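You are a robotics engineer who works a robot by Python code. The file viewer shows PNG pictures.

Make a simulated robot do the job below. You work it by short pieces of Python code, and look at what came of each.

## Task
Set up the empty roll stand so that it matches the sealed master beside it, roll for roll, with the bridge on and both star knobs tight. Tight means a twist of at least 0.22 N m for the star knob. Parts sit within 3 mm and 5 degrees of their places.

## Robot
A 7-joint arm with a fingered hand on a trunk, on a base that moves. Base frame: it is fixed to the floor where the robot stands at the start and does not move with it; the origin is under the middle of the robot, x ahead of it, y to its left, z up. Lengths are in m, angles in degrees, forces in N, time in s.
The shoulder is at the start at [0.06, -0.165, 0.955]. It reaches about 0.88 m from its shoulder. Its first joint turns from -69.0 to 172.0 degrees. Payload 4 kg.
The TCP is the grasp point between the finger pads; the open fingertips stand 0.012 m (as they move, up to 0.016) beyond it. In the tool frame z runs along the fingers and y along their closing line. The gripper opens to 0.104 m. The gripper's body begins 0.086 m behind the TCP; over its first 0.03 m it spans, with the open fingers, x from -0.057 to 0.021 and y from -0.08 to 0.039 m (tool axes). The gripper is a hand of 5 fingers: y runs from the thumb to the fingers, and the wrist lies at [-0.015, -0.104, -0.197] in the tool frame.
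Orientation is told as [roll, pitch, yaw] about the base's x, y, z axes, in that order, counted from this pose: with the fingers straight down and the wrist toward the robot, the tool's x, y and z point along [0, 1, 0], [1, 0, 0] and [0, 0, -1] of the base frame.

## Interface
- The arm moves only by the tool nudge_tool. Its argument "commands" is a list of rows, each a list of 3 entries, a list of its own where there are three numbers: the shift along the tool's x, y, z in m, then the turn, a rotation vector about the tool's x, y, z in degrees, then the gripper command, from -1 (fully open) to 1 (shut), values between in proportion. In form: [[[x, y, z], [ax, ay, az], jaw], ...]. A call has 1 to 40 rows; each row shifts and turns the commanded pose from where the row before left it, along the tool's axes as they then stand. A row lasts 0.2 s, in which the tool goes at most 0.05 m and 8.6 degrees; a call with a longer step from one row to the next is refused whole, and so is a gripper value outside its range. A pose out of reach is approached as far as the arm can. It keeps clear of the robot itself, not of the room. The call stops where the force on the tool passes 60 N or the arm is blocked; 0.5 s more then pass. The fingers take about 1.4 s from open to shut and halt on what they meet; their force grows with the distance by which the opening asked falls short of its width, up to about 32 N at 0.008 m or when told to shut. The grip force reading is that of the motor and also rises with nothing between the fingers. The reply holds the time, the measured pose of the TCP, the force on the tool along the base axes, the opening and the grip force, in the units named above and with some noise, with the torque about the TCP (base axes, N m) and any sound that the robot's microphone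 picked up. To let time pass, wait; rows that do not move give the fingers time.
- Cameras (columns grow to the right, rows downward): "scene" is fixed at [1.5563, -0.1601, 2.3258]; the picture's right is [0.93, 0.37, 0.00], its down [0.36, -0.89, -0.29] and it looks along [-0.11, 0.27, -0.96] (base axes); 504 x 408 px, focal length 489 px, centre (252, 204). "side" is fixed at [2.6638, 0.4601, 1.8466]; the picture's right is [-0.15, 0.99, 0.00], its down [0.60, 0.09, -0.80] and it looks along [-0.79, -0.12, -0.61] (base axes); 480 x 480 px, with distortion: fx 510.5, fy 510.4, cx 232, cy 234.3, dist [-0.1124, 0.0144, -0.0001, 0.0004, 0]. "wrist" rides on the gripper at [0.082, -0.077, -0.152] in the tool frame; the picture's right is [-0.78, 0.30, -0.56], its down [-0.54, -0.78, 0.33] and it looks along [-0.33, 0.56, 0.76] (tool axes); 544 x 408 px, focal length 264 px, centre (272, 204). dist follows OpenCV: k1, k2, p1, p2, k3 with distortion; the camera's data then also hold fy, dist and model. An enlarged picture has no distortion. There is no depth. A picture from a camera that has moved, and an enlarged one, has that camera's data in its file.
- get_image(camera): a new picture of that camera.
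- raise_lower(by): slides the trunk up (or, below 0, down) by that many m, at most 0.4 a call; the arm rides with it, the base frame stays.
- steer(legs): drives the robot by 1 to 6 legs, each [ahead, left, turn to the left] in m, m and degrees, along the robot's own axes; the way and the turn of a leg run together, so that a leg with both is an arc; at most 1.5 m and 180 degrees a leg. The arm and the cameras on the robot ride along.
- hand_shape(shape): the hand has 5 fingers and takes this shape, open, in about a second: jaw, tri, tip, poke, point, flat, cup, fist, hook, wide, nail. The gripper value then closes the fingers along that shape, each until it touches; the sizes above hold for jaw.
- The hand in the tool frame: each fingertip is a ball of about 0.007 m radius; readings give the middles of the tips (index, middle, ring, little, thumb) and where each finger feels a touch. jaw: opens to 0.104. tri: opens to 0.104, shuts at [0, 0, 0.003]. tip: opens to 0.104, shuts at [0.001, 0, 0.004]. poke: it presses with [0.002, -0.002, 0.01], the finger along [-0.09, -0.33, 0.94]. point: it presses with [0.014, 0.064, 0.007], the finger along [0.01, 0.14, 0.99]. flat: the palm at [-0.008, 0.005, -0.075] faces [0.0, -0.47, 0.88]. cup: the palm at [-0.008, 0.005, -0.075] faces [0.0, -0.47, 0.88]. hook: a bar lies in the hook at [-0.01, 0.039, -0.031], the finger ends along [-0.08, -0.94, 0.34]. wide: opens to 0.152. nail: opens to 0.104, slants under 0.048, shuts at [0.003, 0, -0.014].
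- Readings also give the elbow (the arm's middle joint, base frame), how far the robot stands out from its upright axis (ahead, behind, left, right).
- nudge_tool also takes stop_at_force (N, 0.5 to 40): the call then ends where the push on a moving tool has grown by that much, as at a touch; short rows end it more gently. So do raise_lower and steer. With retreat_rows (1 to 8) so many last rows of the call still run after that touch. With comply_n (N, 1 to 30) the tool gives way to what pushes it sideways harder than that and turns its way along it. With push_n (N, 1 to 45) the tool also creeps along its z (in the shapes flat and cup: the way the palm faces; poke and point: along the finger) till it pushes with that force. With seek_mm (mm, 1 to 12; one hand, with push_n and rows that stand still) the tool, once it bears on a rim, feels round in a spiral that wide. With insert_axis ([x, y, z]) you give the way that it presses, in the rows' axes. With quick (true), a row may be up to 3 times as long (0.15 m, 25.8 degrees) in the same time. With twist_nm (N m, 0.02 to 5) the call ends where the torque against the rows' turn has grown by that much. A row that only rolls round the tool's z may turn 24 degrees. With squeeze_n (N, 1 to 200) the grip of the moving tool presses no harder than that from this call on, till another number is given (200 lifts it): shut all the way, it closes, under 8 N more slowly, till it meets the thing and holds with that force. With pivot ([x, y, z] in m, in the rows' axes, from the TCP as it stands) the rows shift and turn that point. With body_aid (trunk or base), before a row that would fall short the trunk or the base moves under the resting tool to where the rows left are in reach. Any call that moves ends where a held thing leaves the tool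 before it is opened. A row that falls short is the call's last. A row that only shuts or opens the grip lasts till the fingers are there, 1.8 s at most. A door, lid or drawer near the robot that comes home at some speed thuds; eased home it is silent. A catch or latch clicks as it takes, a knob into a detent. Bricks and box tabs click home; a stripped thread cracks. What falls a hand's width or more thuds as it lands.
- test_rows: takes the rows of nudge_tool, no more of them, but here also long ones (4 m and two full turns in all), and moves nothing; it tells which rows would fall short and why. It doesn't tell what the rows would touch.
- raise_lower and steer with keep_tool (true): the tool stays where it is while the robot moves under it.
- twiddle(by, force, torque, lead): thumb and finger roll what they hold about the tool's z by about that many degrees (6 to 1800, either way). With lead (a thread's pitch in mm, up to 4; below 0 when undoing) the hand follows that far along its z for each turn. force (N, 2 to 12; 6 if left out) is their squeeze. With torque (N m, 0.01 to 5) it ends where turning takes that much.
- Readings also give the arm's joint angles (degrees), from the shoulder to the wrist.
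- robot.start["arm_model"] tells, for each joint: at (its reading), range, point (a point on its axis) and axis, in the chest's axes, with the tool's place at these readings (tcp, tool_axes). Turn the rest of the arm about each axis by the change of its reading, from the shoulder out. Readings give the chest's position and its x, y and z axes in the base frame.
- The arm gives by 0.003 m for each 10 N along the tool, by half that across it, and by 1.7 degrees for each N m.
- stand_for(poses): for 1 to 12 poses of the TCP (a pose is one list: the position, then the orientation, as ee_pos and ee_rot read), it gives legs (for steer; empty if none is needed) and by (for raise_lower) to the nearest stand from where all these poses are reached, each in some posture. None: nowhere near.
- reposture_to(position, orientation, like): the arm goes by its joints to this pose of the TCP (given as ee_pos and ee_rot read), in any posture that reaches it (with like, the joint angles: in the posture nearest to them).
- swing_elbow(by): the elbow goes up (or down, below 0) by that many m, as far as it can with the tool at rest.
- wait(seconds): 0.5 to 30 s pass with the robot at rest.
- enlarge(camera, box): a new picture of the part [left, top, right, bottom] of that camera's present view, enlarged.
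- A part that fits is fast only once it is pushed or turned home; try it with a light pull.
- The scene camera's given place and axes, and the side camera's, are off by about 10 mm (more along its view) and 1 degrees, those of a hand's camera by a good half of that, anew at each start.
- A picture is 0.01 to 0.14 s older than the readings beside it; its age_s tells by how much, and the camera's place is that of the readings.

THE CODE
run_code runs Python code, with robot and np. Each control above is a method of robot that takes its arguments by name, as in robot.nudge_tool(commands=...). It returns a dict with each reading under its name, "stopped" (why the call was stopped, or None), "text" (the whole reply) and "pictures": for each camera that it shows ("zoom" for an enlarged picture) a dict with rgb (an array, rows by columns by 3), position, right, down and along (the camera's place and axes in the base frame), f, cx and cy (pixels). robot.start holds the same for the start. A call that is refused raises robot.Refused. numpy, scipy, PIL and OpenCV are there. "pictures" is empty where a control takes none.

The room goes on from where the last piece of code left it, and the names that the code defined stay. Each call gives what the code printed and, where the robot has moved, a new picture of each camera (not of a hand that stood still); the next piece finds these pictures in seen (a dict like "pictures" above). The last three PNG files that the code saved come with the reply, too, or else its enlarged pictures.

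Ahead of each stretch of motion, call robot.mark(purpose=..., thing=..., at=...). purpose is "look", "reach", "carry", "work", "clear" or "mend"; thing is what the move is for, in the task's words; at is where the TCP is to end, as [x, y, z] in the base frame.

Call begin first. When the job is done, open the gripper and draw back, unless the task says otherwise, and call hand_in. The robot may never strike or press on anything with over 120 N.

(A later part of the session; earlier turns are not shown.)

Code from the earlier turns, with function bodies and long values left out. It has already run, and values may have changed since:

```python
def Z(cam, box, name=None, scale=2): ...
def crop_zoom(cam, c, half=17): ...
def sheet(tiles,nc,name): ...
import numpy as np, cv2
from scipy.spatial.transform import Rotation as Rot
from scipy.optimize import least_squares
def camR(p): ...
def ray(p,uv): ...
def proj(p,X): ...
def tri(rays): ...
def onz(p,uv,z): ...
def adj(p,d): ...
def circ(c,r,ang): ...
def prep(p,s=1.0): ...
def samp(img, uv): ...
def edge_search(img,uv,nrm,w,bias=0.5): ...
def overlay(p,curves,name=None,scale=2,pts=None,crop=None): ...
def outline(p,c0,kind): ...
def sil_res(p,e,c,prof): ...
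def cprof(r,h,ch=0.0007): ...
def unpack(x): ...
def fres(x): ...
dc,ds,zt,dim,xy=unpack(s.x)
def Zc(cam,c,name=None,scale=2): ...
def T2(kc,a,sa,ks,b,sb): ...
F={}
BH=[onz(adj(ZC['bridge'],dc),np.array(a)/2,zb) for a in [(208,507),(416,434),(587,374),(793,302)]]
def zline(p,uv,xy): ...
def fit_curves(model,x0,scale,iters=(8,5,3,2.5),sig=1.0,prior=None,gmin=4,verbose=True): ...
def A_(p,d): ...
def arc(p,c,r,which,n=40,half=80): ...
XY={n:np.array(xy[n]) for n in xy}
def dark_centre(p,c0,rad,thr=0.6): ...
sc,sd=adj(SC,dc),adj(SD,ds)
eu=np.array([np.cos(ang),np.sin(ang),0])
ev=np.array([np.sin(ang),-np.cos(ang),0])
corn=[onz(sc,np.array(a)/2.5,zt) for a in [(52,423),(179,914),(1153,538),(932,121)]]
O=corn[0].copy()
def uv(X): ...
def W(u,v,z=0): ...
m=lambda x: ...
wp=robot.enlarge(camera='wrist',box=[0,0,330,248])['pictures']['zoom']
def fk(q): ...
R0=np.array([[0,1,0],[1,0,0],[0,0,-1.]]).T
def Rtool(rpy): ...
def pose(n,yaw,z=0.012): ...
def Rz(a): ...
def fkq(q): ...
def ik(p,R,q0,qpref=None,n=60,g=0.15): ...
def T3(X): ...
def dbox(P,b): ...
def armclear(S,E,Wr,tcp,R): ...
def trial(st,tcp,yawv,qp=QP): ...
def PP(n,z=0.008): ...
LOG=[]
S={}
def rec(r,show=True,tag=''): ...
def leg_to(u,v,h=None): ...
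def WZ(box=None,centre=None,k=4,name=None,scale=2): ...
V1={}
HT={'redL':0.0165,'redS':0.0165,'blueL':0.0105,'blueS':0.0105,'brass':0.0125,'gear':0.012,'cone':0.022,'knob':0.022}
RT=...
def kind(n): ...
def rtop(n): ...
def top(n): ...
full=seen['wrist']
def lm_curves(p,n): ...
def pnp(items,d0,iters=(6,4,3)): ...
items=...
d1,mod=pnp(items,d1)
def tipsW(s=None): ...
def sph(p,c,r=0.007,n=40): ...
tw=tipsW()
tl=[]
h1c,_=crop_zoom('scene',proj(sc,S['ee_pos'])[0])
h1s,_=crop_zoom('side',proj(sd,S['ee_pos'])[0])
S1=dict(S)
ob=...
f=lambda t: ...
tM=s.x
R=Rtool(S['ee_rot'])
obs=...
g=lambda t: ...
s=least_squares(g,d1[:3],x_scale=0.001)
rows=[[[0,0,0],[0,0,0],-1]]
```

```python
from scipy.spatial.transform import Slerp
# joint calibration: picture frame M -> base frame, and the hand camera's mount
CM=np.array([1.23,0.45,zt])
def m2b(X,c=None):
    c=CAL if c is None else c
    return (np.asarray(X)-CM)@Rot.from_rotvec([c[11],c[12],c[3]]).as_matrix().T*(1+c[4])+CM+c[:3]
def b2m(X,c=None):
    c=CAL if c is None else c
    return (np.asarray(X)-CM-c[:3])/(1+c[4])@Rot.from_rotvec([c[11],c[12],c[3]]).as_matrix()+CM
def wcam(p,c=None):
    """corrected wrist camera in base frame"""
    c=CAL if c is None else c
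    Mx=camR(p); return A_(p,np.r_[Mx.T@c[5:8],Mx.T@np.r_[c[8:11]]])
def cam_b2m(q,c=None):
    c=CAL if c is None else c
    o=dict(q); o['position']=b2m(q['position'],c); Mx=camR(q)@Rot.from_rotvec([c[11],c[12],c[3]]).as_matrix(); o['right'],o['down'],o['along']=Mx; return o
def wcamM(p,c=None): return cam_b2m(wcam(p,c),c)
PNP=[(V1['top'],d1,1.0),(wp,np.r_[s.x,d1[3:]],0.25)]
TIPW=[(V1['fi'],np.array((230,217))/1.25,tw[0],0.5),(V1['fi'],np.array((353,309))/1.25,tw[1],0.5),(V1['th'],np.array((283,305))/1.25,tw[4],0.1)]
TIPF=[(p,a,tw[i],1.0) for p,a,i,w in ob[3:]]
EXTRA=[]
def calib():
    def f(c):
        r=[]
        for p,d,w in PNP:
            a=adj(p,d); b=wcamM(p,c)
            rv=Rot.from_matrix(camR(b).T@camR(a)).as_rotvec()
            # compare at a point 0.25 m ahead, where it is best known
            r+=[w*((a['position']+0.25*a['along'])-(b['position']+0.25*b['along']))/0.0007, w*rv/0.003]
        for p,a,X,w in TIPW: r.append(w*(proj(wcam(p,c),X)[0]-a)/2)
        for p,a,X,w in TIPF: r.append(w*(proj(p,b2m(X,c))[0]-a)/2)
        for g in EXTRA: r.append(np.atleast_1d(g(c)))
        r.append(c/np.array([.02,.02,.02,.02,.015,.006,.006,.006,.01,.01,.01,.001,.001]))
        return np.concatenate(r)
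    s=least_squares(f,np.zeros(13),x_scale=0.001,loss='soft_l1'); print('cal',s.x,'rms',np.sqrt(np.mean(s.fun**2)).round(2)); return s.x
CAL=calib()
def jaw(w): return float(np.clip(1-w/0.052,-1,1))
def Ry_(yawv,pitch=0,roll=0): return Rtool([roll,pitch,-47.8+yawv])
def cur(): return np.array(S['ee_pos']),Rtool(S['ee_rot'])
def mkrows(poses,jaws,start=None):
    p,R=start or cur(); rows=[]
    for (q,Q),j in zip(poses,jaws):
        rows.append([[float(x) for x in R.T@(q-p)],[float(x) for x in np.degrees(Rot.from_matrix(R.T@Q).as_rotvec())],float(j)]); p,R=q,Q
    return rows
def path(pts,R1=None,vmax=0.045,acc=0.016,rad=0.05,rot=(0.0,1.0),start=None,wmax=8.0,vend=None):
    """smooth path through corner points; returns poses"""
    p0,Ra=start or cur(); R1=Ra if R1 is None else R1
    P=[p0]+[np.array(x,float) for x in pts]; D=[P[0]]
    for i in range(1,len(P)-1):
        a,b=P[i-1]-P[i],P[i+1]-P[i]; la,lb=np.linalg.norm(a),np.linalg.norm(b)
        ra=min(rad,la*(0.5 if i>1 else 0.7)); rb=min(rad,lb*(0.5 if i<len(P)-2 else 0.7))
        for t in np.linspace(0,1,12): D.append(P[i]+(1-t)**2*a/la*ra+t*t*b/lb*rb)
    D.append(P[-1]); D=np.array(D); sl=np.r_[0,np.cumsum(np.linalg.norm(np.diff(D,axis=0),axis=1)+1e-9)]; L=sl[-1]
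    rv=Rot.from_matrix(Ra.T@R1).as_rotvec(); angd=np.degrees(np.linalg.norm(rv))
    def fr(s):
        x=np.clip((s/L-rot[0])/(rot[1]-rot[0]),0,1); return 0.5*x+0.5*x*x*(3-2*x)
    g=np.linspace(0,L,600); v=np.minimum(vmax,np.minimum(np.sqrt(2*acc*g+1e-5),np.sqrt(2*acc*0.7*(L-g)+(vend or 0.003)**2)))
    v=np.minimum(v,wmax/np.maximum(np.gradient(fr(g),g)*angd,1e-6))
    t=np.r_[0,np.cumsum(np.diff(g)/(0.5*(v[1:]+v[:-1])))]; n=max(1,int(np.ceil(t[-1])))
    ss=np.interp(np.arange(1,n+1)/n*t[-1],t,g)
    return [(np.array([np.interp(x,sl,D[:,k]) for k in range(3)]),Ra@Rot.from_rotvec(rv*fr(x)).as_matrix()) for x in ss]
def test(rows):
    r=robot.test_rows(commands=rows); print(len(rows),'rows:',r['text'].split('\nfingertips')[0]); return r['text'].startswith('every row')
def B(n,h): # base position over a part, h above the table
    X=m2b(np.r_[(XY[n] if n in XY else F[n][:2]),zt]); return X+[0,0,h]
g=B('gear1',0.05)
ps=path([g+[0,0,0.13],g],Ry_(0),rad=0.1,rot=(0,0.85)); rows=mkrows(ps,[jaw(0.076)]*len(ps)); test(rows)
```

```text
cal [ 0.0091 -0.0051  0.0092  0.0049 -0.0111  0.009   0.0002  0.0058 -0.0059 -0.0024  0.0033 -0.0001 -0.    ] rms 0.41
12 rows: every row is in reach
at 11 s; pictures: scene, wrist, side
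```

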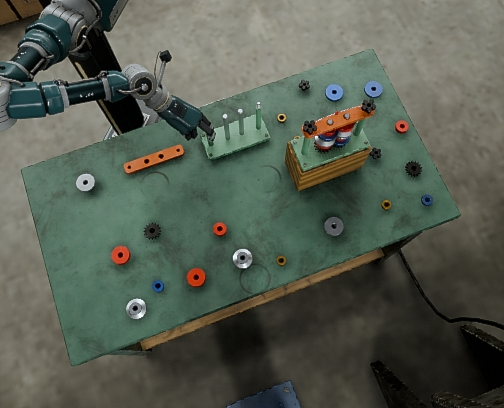

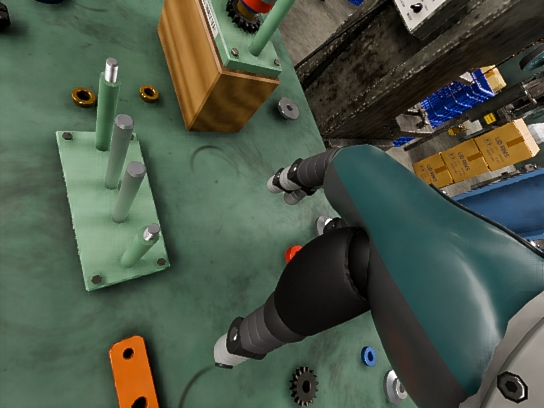

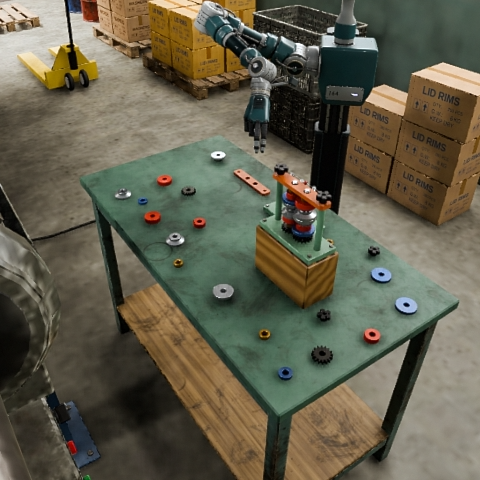

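```python
def T3(X):
    X=b2m(np.atleast_2d(X))-O; return np.stack([X@eu,X@ev,X[:,2]-zt],1)
def go(rows,tag='',**kw):
    r=rec(robot.nudge_tool(commands=rows,**kw),tag=tag); return r
r=go(rows); print(r['fingertips'], np.array(r['ee_pos'])-g)
```

```text
t 14.5 stop None | tcp [0.3432 0.3568 0.0526] rot [0.0, 0.0, -47.4] F [0.0, 0.8, 0.3] T [0.0, -0.01, -0.02] w 0.0757 g 0.0
    q [17.3, 100.1, -52.7, 112.6, 37.6, -47.7, 96.4] elbow [0.1   0.117 0.443] base [ 0.412 -0.277] -0.7 chest z 1.2454
    extra {"joints allow a turn about the tool's z of": [120.0, -150.0]}
[[0.0092, 0.0446, 0.0037], [-0.0075, 0.0453, 0.0038], [-0.0256, -0.0077, -0.0554], [-0.0361, -0.0073, -0.0621], [0.0002, -0.0468, 0.0029]] [0.0015 0.0008 0.0021]
at 14 s; pictures: scene, wrist, side
```

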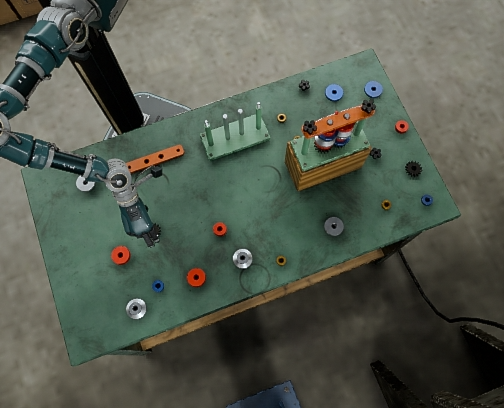

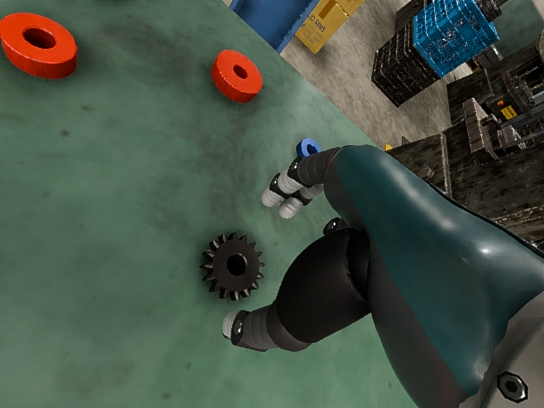

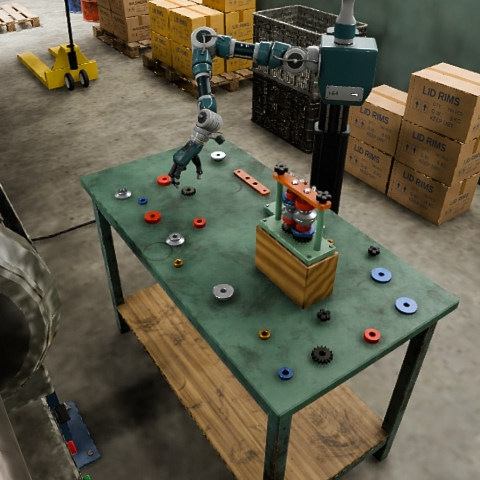

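```python
def wfull():
    p=robot.get_image(camera='wrist')['pictures']['wrist']; return p
def wz_at(Xm,k=4,full=None):
    full=full or S['pictures']['wrist']
    return WZ(centre=proj(wcamM(full),Xm)[0],k=k)
def d_of(p):
    q=wcamM(p); return np.r_[q['position']-p['position'],Rot.from_matrix(camR(q).T@camR(p)).as_rotvec()]
full=seen['wrist']
V2={n:wz_at(top(n),4,full) for n in('gear1','redS1','redL2')}
def lm_curves2(p,n):
    o=lm_curves(p,n)
    if n[:4]=='gear': o.append(arc(p,top(n),0.0205,'all',n=30))
    return o
d0=d_of(V2['gear1'])
d2,mod=pnp([(V2[n],n) for n in V2],d0,iters=(10,6,4,3)); print(d0,d2)
sheet([overlay(A_(V2[k],d2),[C for q,C in mod(d2) if q['_src'] is V2[k]],scale=1) for k in V2],2,'a.png')
PNP.append((V2['gear1'],d2,1.0)); CAL=calib()
tw2=tipsW(); S2=dict(S)
V2['fi']=WZ(centre=(275,205),k=6)
h2c,_=crop_zoom('scene',proj(sc,b2m(S['ee_pos']))[0]); h2s,_=crop_zoom('side',proj(sd,b2m(S['ee_pos']))[0])
overlay(A_(h2s,ds),[sph(A_(h2s,ds),b2m(t),n=20) for t in tw2],'b.png',scale=2.5)
overlay(wcam(V2['fi']),[sph(wcam(V2['fi']),t) for t in tw2],'c.png',scale=2)
```

```text
fit med res 0.48 n 260 / 280
[-0.0145 -0.0078 -0.0063  0.0049  0.0018 -0.0098] [-0.0161 -0.01   -0.0071  0.007   0.0002 -0.0076]
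cal [ 0.0092 -0.0054  0.0099  0.0061 -0.0142  0.0095  0.0005  0.0069 -0.0044 -0.0041  0.0022  0.     -0.    ] rms 0.48
at 14 s; pictures: a.png, b.png, c.png
```

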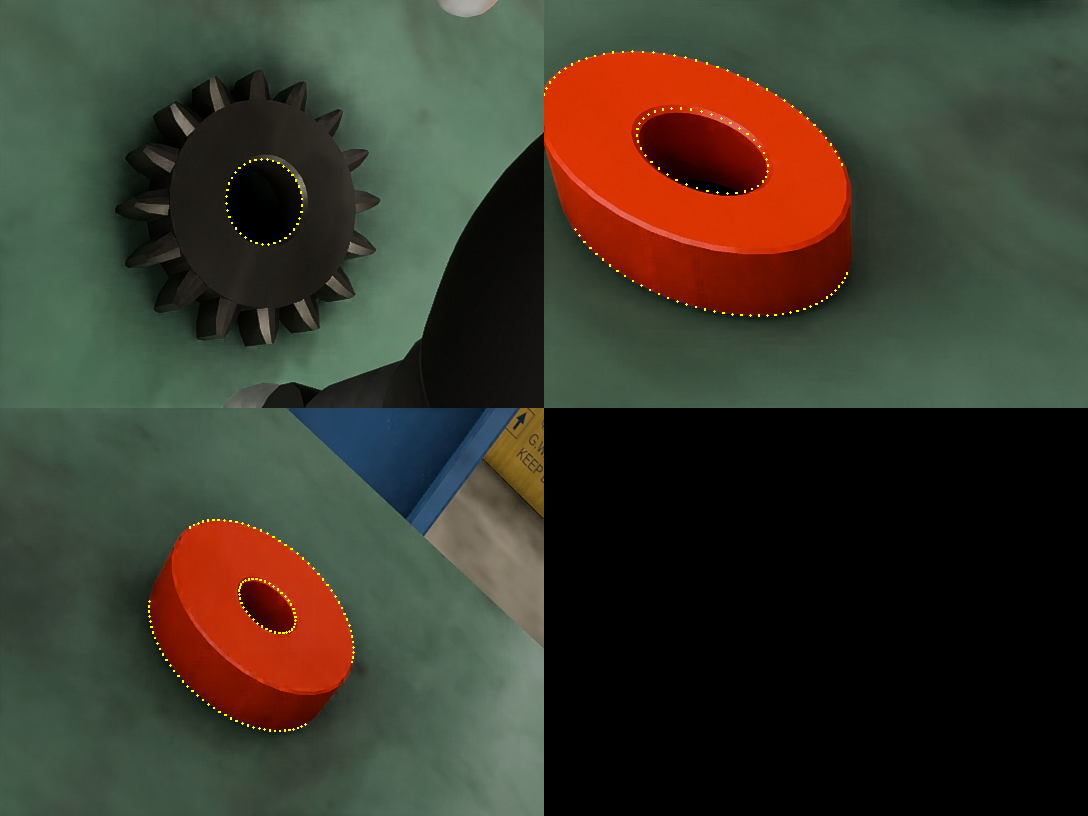

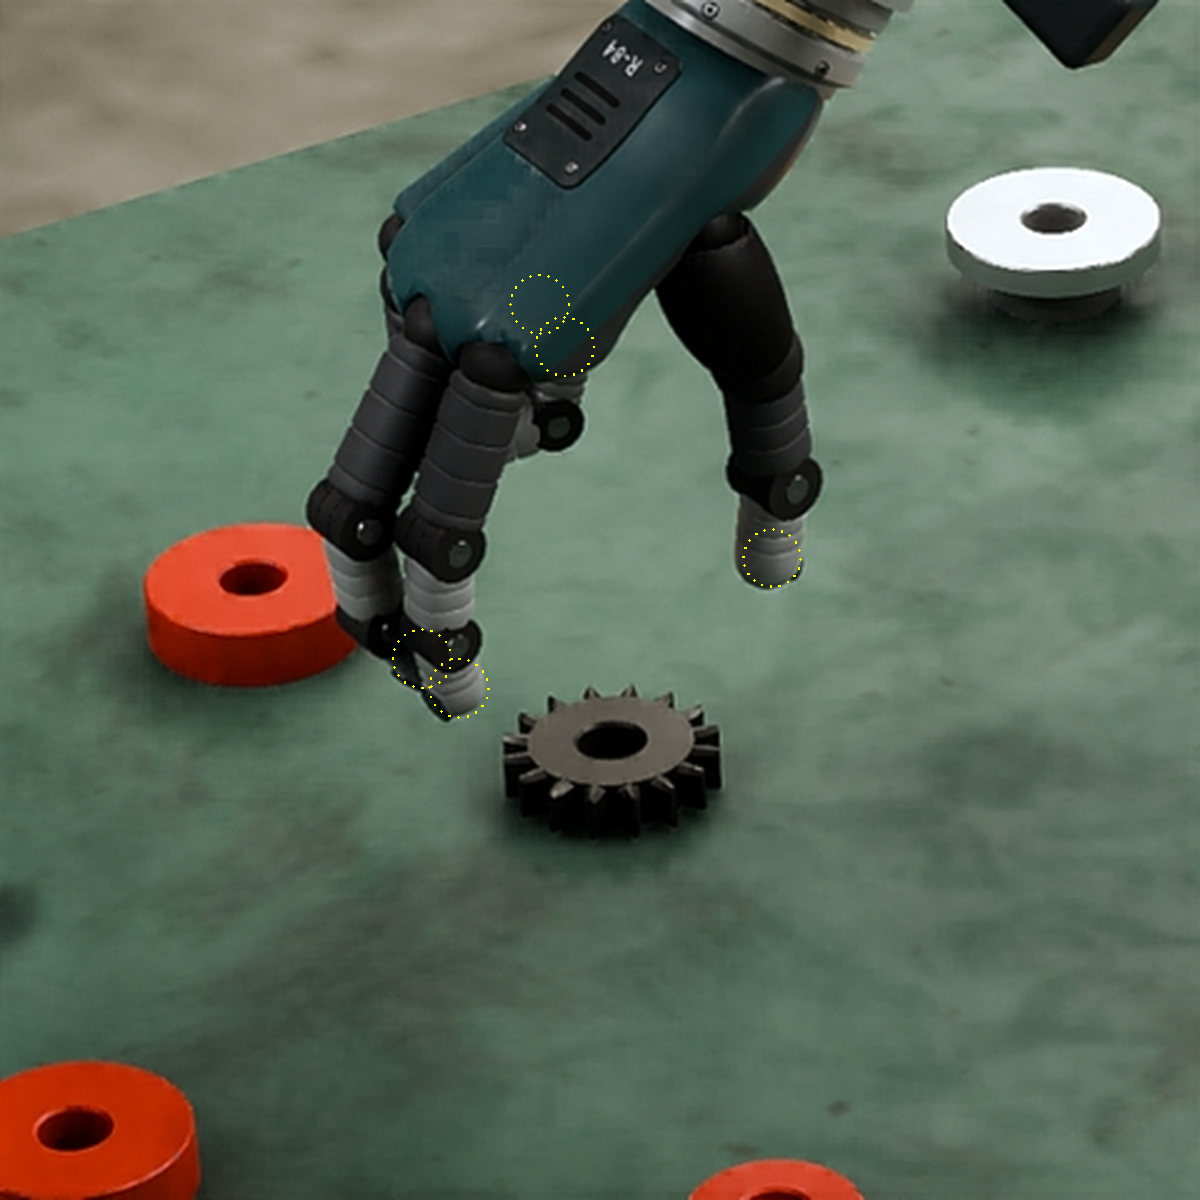

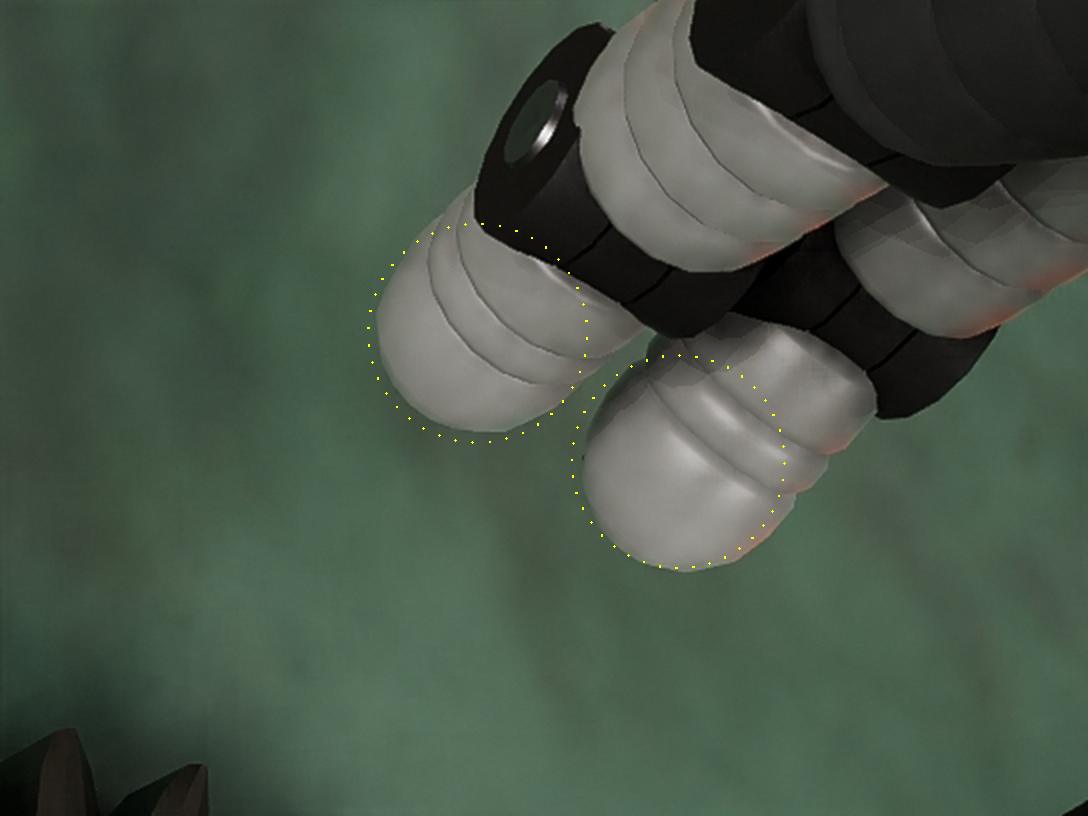

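```python
TIPW+=[(V2['fi'],np.array((481,328))/2,tw2[0],0.7),(V2['fi'],np.array((686,466))/2,tw2[1],0.7)]
TIPF+=[(A_(h2s,ds),np.array((459,689))/2.5,tw2[0],1.0),(A_(h2s,ds),np.array((768,556))/2.5,tw2[4],1.0)]
CAL=calib()
def locate(p,n,z=None,show=None):
    """xy of a lying part in the base frame from one enlarged wrist picture"""
    q=wcamM(p); keep=XY[n].copy()
    def model(x):
        XY[n]=x; o=[(q,C) for C in lm_curves2(q,n)]; XY[n]=keep; return o
    x=fit_curves(model,keep,0.001,iters=(12,7,4,3),verbose=False)
    if show: overlay(q,[C for _,C in model(x)],show,scale=1.5)
    print('locate',n,'diff mm',((x-keep)*1000).round(1)); return m2b(np.r_[x,zt])
gp=locate(V2['gear1'],'gear1')
tgt=gp+[0,0,0.0122]
ps=path([tgt],Ry_(0),vmax=0.02,acc=0.008); rows=mkrows(ps,[jaw(0.076)]*len(ps))
r=go(rows); print(np.array(r['ee_pos'])-tgt, r['fingertips'])
h3s,_=crop_zoom('side',proj(sd,b2m(S['ee_pos']))[0])
overlay(A_(h3s,ds),[sph(A_(h3s,ds),b2m(t),n=20) for t in tipsW()],'b.png',scale=2)
```

```text
cal [ 0.0091 -0.0053  0.0098  0.0061 -0.0145  0.0093  0.0006  0.007  -0.0043 -0.0042  0.0022  0.0001 -0.0001] rms 0.5
locate gear1 diff mm [0.4 0.2]
 t 15.7 stop None | tcp [0.3431 0.3567 0.0108] rot [0.0, -0.1, -48.0] F [0.9, 0.9, 2.4] T [-0.08, -0.05, 0.03] w 0.0751 g 0.0
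    q [15.9, 94.8, -54.5, 109.2, 31.6, -47.6, 99.8] elbow [0.106 0.127 0.413] base [ 0.412 -0.277] -0.7 chest z 1.2455
    extra {'touch': [None, [-0.0121, 0.0453, 0.0122], None, None, None], "joints allow a turn about the tool's z of": [120.0, -120.0]}
[ 0.001   0.0006 -0.0015] [[0.0092, 0.0446, 0.0037], [-0.0075, 0.0453, 0.0038], [-0.0256, -0.0077, -0.0554], [-0.0361, -0.0073, -0.0621], [0.0002, -0.0468, 0.0029]]
at 16 s; pictures: scene, wrist, side, b.png
```

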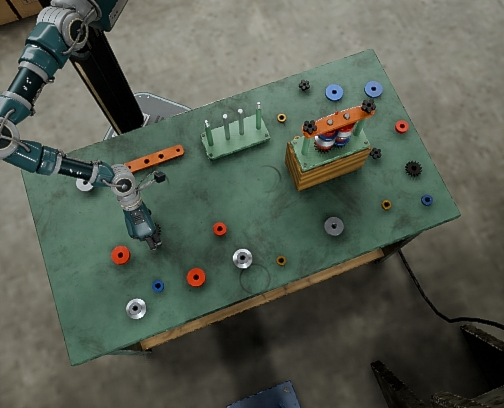

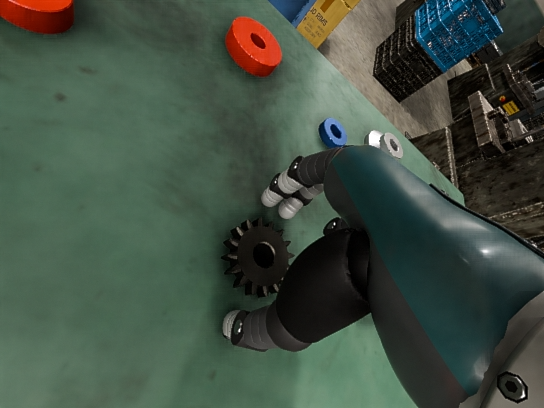

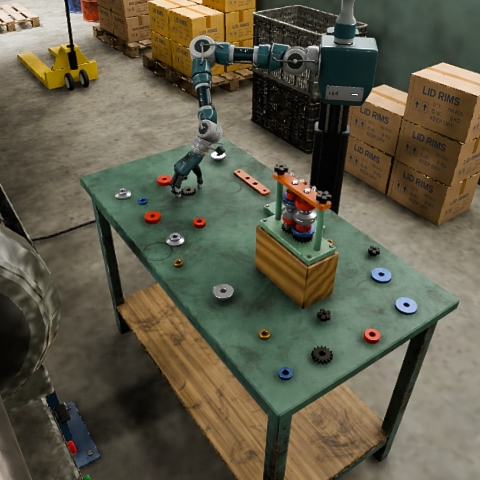

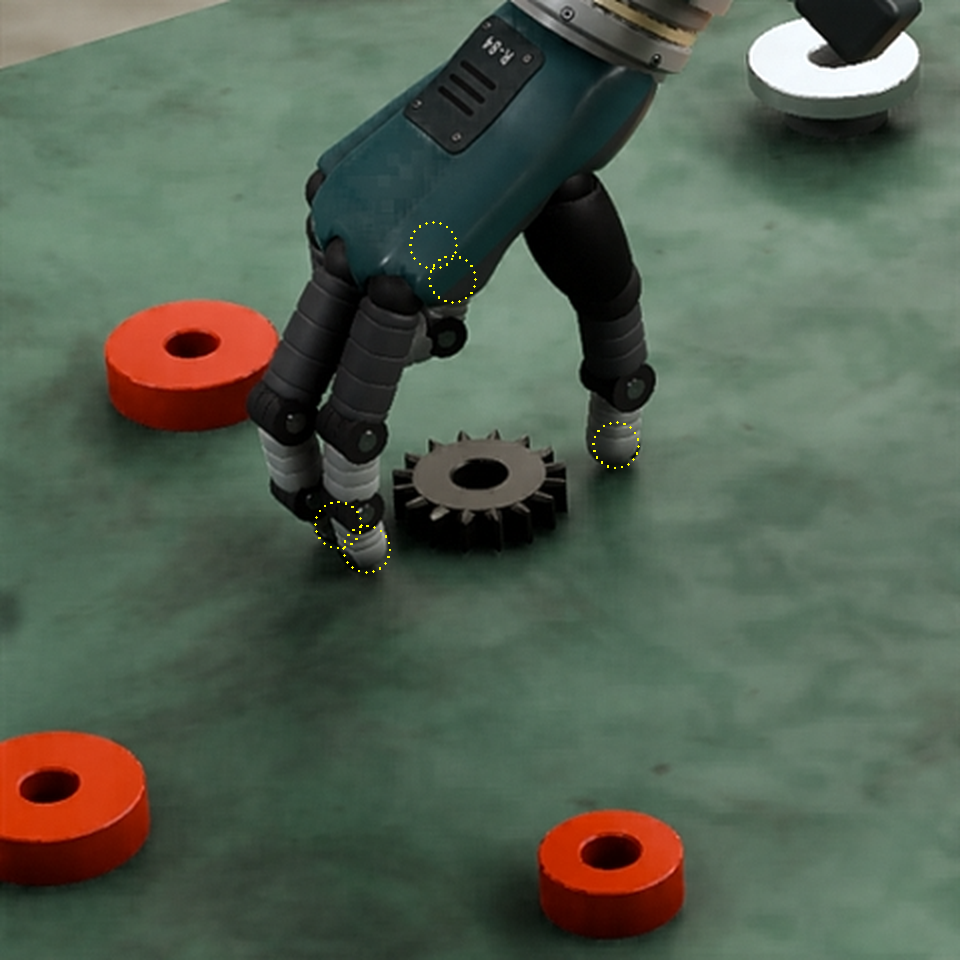

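```python
for i in range(3):
    r=robot.get_image(camera='wrist'); print(r['text'], r['pictures']['wrist']['position'], [k for k in r])
print(seen['wrist']['position'], S['pictures']['wrist']['position'])
for i in range(2):
    r=robot.test_rows(commands=[[[0,0,0],[0,0,0],jaw(0.076)]]); print(r['text'])
print(tipsW())
print(LOG[-1]['text'])
```

```text
taken [1.1375 0.1791 1.0152] ['stopped', 'text', 'taken', 'pictures']
taken [1.1375 0.1791 1.0152] ['stopped', 'text', 'taken', 'pictures']
taken [1.1375 0.1791 1.0152] ['stopped', 'text', 'taken', 'pictures']
Traceback (most recent call last):
  File "code22", line 4, in <module>
    print(seen['wrist']['position'], S['pictures']['wrist']['position'])
                                     ~~~~~~~~~~~~~^^^^^^^^^
KeyError: 'wrist'
at 16 s; pictures: none, as the robot has not moved
```

```python
print(seen['wrist']['position'])
for i in range(2):
    r=robot.test_rows(commands=[[[0,0,0],[0,0,0],jaw(0.076)]]); print(r['text'])
print(tipsW())
print(LOG[-1]['text'])
print(np.array(S['ee_pos'])+Rtool(S['ee_rot'])@[0.0822,-0.0757,-0.1509])
```

```text
[1.1375 0.1791 1.0152]
every row is in reach
fingertips at the last pose, as now bent (base frame): [[1.164, 0.04, 0.857], [1.151, 0.029, 0.857], [1.104, 0.056, 0.916], [1.095, 0.05, 0.923], [1.096, 0.102, 0.858]]
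every row is in reach
fingertips at the last pose, as now bent (base frame): [[1.164, 0.04, 0.857], [1.151, 0.029, 0.857], [1.104, 0.056, 0.916], [1.095, 0.05, 0.923], [1.096, 0.102, 0.858]]
[[1.165  0.0404 0.8578]
 [1.153  0.0287 0.8577]
 [1.1041 0.0561 0.9168]
 [1.0965 0.0487 0.9235]
 [1.0971 0.1023 0.8584]]
clock: 15.7
ee_pos: [1.1283, 0.0674, 0.8614]
ee_rot: [0.0, -0.1, -48.0]
wrist_force: [0.9, 0.9, 2.4]
wrist_torque: [-0.08, -0.05, 0.03]
gripper_width: 0.0751
grasp_force: 0.0
shape: tri
fingertips: [[0.0092, 0.0446, 0.0037], [-0.0075, 0.0453, 0.0038], [-0.0256, -0.0077, -0.0554], [-0.0361, -0.0073, -0.0621], [0.0002, -0.0468, 0.0029]]
touch: [-, [-0.0121, 0.0453, 0.0122], -, -, -]
joint angles: [15.9, 94.8, -54.5, 109.2, 31.6, -47.6, 99.8]
elbow: [0.8026, 0.076, 1.2576]
joints allow a turn about the tool's z of: [120.0, -120.0]
trunk travel left (down, up): [-0.74, 0.17]
robot x, y, heading: [0.7402, 0.5837, -0.7]
stands out: [0.447, 0.24, 0.24, 0.577]
chest position: [0.7401, 0.577, 1.2455]
chest axes: [[1.0, -0.0082, -0.0008], [0.0082, 1.0, 0.0039], [0.0008, -0.0039, 1.0]]
[1.1386 0.1789 1.0122]
at 16 s; pictures: scene, wrist, side
```

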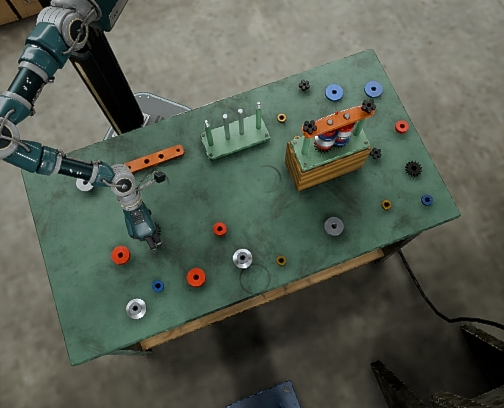

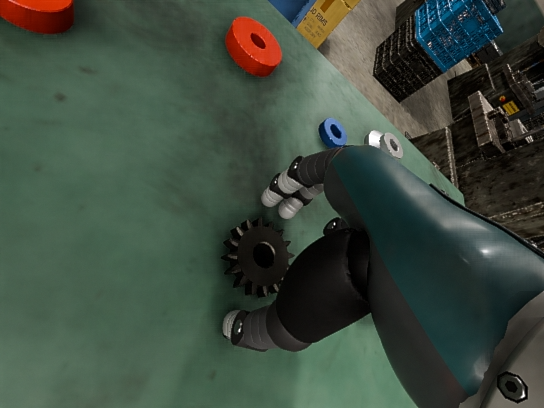

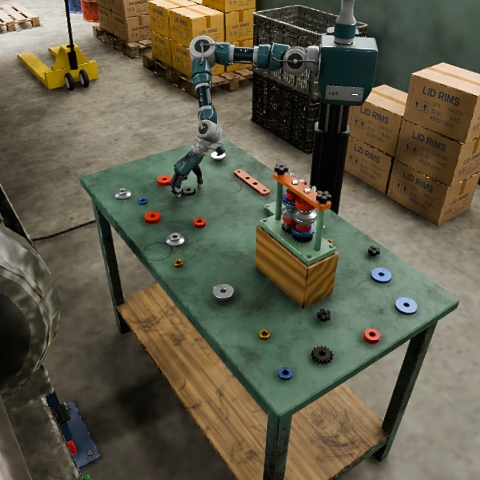

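```python
V3={'full':seen['wrist']}; S3=dict(S)
for p,s_ in ((robot.start['pictures']['wrist'],robot.start),(V1['top'],S1),(V2['gear1'],S2),(V3['full'],S3)):
    R=Rtool(s_['ee_rot']); c=np.array(s_['chest position']); Rc=np.array(s_['chest axes']).T
    t,Rq,_,_=fkq(s_['joint angles'])
    print(R.T@(p['position']-s_['ee_pos']),(camR(p)@R).ravel(),'fk-ee',c+Rc@t-s_['ee_pos'])
for n in('gear1','redL2','blueS1'): V3[n]=wz_at(top(n),4,V3['full'])
V3['coneB']=wz_at(top('coneB'),4,V3['full'])
d0=d_of(V3['gear1'])
d3,mod=pnp([(V3[n],n) for n in ('gear1','redL2','blueS1','coneB')],d0,iters=(12,8,6,4,3)); print(d0,d3)
sheet([overlay(A_(V3[k],d3),[C for q,C in mod(d3) if q['_src'] is V3[k]],scale=1) for k in ('gear1','redL2','blueS1','coneB')],2,'a.png')
print(locate(V3['gear1'],'gear1'))
```

```text
[ 0.0814 -0.0758 -0.1512] [-0.7764  0.2957 -0.5566 -0.5351 -0.7759  0.3341 -0.333   0.5572  0.7607] fk-ee [0.0005 0.0042 0.0016]
[ 0.0822 -0.0757 -0.1509] [-0.7753  0.299  -0.5564 -0.5373 -0.7752  0.3322 -0.332   0.5565  0.7616] fk-ee [-0.0001  0.003   0.    ]
[ 0.0834 -0.0762 -0.1514] [-0.7764  0.2946 -0.5572 -0.5339 -0.7772  0.3331 -0.3349  0.5561  0.7607] fk-ee [-0.0004  0.0014  0.0018]
[ 0.0816 -0.0766 -0.1539] [-0.776   0.2968 -0.5565 -0.5351 -0.7768  0.3319 -0.3338  0.5554  0.7616] fk-ee [-0.0003  0.0018  0.0033]
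fit med res 0.56 n 346 / 360
[-0.0155 -0.0093 -0.0077  0.0057  0.001  -0.0088] [-0.0148 -0.0096 -0.0077  0.0105  0.0015 -0.0109]
locate gear1 diff mm [-0.5 -0.8]
[1.1265 0.0658 0.8507]
at 16 s; pictures: a.png
```

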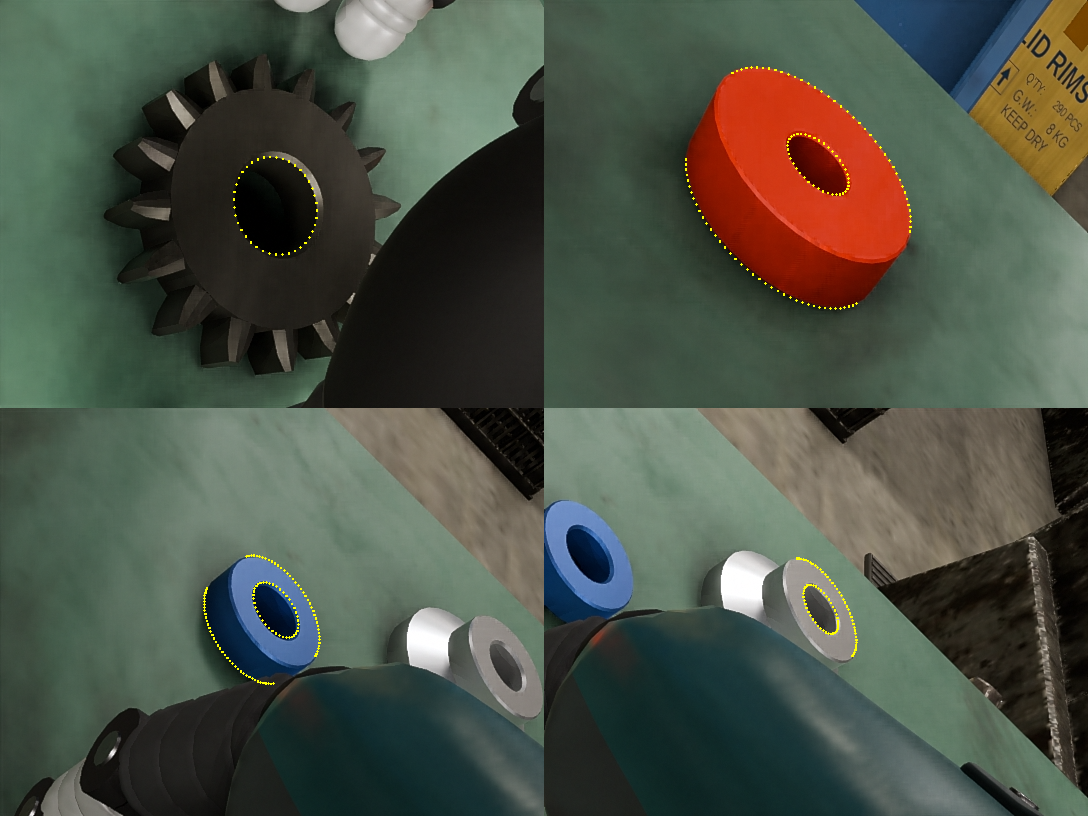

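```python
MOUNT=[]
def add_mount(p,s_):
    R=Rtool(s_['ee_rot']); MOUNT.append((R.T@(p['position']-s_['ee_pos']),camR(p)@R))
for p,s_ in ((robot.start['pictures']['wrist'],robot.start),(V1['top'],S1),(V2['gear1'],S2),(V3['full'],S3)): add_mount(p,s_)
def mount():
    t=(np.sum([a for a,b in MOUNT],0)+6*np.array([0.082,-0.077,-0.152]))/(len(MOUNT)+6)
    return t,Rot.from_matrix(np.array([b for a,b in MOUNT])).mean().as_matrix()
def tool_of(p):
    t,Mx=mount(); R=camR(p).T@Mx; return np.array(p['position'])-R@t,R
def tips_of(p,s_):
    t,R=tool_of(p); return t+np.array(s_['fingertips'])@R.T
tw=tips_of(V1['top'],S1); tw2=tips_of(V2['gear1'],S2); tw3=tips_of(V3['full'],S3)
TIPW=[(V1['fi'],np.array((230,217))/1.25,tw[0],0.35),(V1['fi'],np.array((353,309))/1.25,tw[1],0.35),(V1['th'],np.array((283,305))/1.25,tw[4],0.1),
      (V2['fi'],np.array((481,328))/2,tw2[0],0.4),(V2['fi'],np.array((686,466))/2,tw2[1],0.4)]
TIPF=[(p,a,tw[i],1.0) for p,a,i,w in ob[3:]]+[(A_(h2s,ds),np.array((459,689))/2.5,tw2[0],1.0),(A_(h2s,ds),np.array((768,556))/2.5,tw2[4],1.0),
      (A_(h3s,ds),np.array((368,548))/2,tw3[0],1.0),(A_(h3s,ds),np.array((613,441))/2,tw3[4],1.0)]
PNP.append((V3['gear1'],d3,0.6))
CAL=calib(); print('middle tip centre over table',T3(tw3[1]))
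EXTRA=[lambda c:(b2m(tw3[1],c)[2]-zt-0.0073)/0.0006]
CAL=calib(); print('middle tip centre over table',T3(tw3[1]))
POSE=[None]
def look():
    p=robot.get_image(camera='wrist')['pictures']['wrist']; S['full']=p; POSE[0]=tool_of(p); return p
def cur(): return POSE[0]
def go(rows,tag='',**kw):
    r=robot.nudge_tool(commands=rows,**kw); after(r,tag); return r
def after(r,tag=''):
    if 'touch' not in r: S.pop('touch',None)
    rec(r,False); p=look(); add_mount(p,r); t,R=cur()
    e=Rot.from_matrix(R@R0.T).as_euler('xyz',degrees=True); e[2]+=47.8
    b=r['robot x, y, heading']
    print(f"{tag} t={r['clock']} stop={r['stopped']} tcp={T3(t)[0]} rpy={e.round(1)} F={r['wrist_force']} T={r['wrist_torque']} w={r['gripper_width']} g={r['grasp_force']}")
    ex={k:v for k,v in r.items() if k not in robot.start and not k.startswith('joints allow')}
    print('     q',r['joint angles'],'elbow',T3(r['elbow'])[0].round(2),'base',T3([b[0],b[1],0])[0,:2].round(3),b[2],'cz',r['chest position'][2],ex if ex else '')
    return r
def wz_at(Xm,k=4,full=None): return WZ(centre=proj(wcamM(full or S['full']),Xm)[0],k=k)
look()
gp=locate(V3['gear1'],'gear1'); t,R=cur(); print('gear in tool',R.T@(gp-t))
robot.mark(purpose='reach',thing='first gear',at=[float(x) for x in t+[0,0,0.0008]])
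r=go([[[0,0,-0.001],[0,0,0],jaw(0.068)],[[0,0,0],[0,0,0],1.0]],squeeze_n=8); print(r['fingertips'])
WZ(centre=(255,260),k=3,name='a.png');
```

```text
cal [ 0.01   -0.005   0.0091  0.0056 -0.0141  0.0085 -0.0002  0.0074 -0.0052 -0.0041  0.0026 -0.0004  0.0001] rms 0.56
middle tip centre over table [[0.3339 0.4023 0.0095]]
cal [ 0.0099 -0.0052  0.0098  0.0061 -0.0154  0.0086 -0.0003  0.0071 -0.0049 -0.004   0.0022 -0.0006  0.0001] rms 0.64
middle tip centre over table [[0.3335 0.4023 0.0086]]
locate gear1 diff mm [-0.3 -0.7]
gear in tool [-0.0008  0.0003  0.0123]
 t=17.0 stop=None tcp=[0.3434 0.3558 0.0119] rpy=[ 0.   0.  -0.3] F=[0.1, 0.0, 0.4] T=[-0.05, -0.02, 0.0] w=0.0451 g=7.9
     q [15.9, 94.8, -54.5, 109.3, 31.8, -47.7, 99.7] elbow [0.1  0.13 0.41] base [ 0.407 -0.297] -0.7 cz 1.2454 {'touch': [[0.0107, 0.0251, 0.0052], [-0.0093, 0.0268, 0.0034], None, None, [0.0002, -0.0245, 0.0028]]}
[[0.0081, 0.0298, 0.0034], [-0.0078, 0.0315, 0.0038], [-0.025, -0.0065, -0.0633], [-0.0359, -0.0065, -0.069], [-0.0003, -0.029, 0.0033]]
at 17 s; pictures: scene, wrist, side, a.png
```

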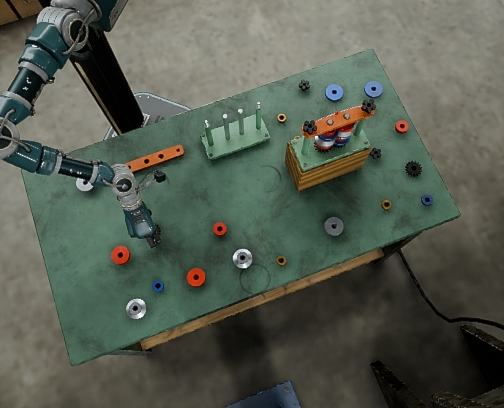

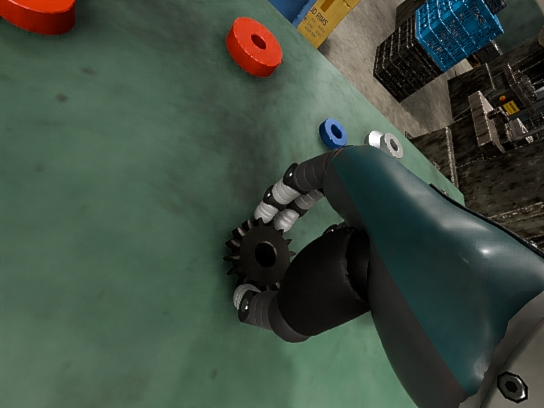

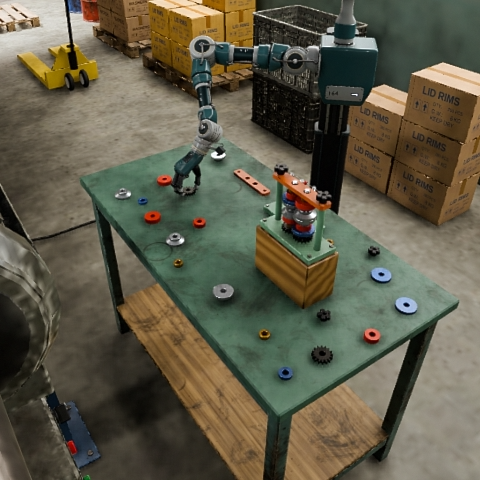

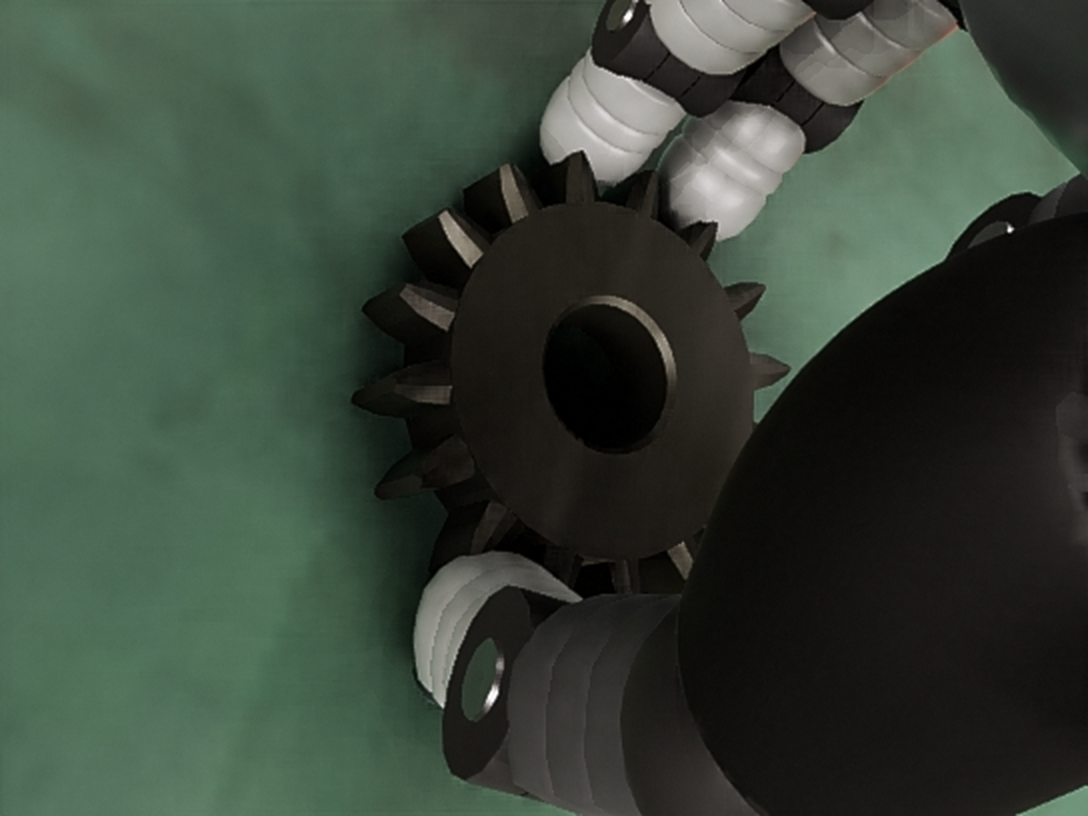

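```python
def Wb(u,v,h): return m2b(W(u,v,zt))+[0,0,h]
def circ3(c,R,r,ang): return c+ (np.stack([r*np.cos(ang),r*np.sin(ang),0*ang],1))@R.T
SCL=lambda: 1+CAL[4]
def held_fit(p,n,x0=None,zprior=None,show=None,fixtilt=False,iters=(14,8,5,3)):
    """top-face centre and tilt of the held part in the tool frame"""
    q=wcam(p); t,R=tool_of(p); k=SCL(); camT=R.T@(q['position']-t); a0=np.arctan2(camT[1],camT[0])
    ro=rtop(n)*k; h=HT[kind(n)]*k
    def model(x):
        Rp=R@Rot.from_rotvec([x[3],x[4],0]).as_matrix(); c=t+R@x[:3]; o=[]
        o.append(circ3(c,Rp,0.0086*k,a0+np.radians(np.linspace(-75,75,25))))           # near rim of the hole
        if n[:4]=='gear':
            o.append(circ3(c,Rp,0.0200,np.radians(np.linspace(-70,200,70))))
            o.append(circ3(c+Rp@[0,0,0.0007],Rp,0.0079,a0+np.pi+np.radians(np.linspace(-60,60,20))))
        else:
            o.append(circ3(c+Rp@[0,0,0.0004],Rp,ro-0.0002,a0+np.pi+np.radians(np.linspace(-85,45,40))))
            if n in('coneB','coneC'): o.append(circ3(c+Rp@[0,0,h-0.0005],Rp,0.029*k,a0+np.radians(np.linspace(-25,80,35))))
            elif n in('coneA','coneD'): o.append(circ3(c+Rp@[0,0,0.0075*k],Rp,ro,a0+np.radians(np.linspace(-25,80,35))))
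            else: o.append(circ3(c+Rp@[0,0,h-0.0006],Rp,ro,a0+np.radians(np.linspace(-25,80,35))))
        return [(q,C) for C in o]
    x0=np.array(x0,float)
    pr=lambda x: np.r_[(x[2]-(x0[2] if zprior is None else zprior))/0.00015,x[3:]/(0.001 if fixtilt else 0.02)]
    x=fit_curves(model,x0,0.001,iters=iters,prior=pr,gmin=2,verbose=False)
    im=overlay(q,[C for _,C in model(x)],scale=1.25)
    if show: im.save(show)
    print('held',n,'top centre mm',(x[:3]*1000).round(1),'tilt',np.degrees(x[3:]).round(1)); return x,im
def hand_zoom(k=3): return WZ(centre=(255,255),k=k)
t,R=cur(); z0=T3(t)[0,2]*SCL()-HT['gear']*SCL()
HX,im0=held_fit(hand_zoom(),'gear1',[0,0,z0,0,0],fixtilt=True)
hov=B('A',0.1693+0.0125+0.014)
robot.mark(purpose='carry',thing='first gear',at=[float(x) for x in B('A',0.1693-0.058)])
ps=path([t+[0,0,0.12],Wb(0.52,0.23,0.225),hov+[0,0,0.02],hov],Ry_(30),rad=0.1,rot=(0.1,0.9)); rows=mkrows(ps,[1]*len(ps))
if test(rows):
    go(rows); print((cur()[0]-hov)*1000)
    HX2,im1=held_fit(hand_zoom(),'gear1',HX); sheet([im0,im1],2,'a.png')
```

```text
held gear1 top centre mm [-0.2 -0.3 -3.5] tilt [-0.  0.]
15 rows: every row is in reach
 t=20.5 stop=None tcp=[0.6653 0.1499 0.1956] rpy=[ 0.1  0.3 29.7] F=[0.0, -0.5, -0.3] T=[0.02, -0.03, 0.01] w=0.0438 g=8.2
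     q [58.4, 47.3, -54.0, 128.4, 41.1, -107.3, 76.6] elbow [0.33 0.19 0.28] base [ 0.407 -0.297] -0.7 cz 1.2446 {'touch': [[0.0093, 0.0237, 0.0039], [-0.0093, 0.0274, 0.0046], None, None, [-0.0008, -0.0248, 0.0033]]}
[-2.3747 -2.7157 -3.1622]
held gear1 top centre mm [-0.4 -0.9 -3.4] tilt [0.8 2.5]
at 21 s; pictures: scene, wrist, side, a.png
```

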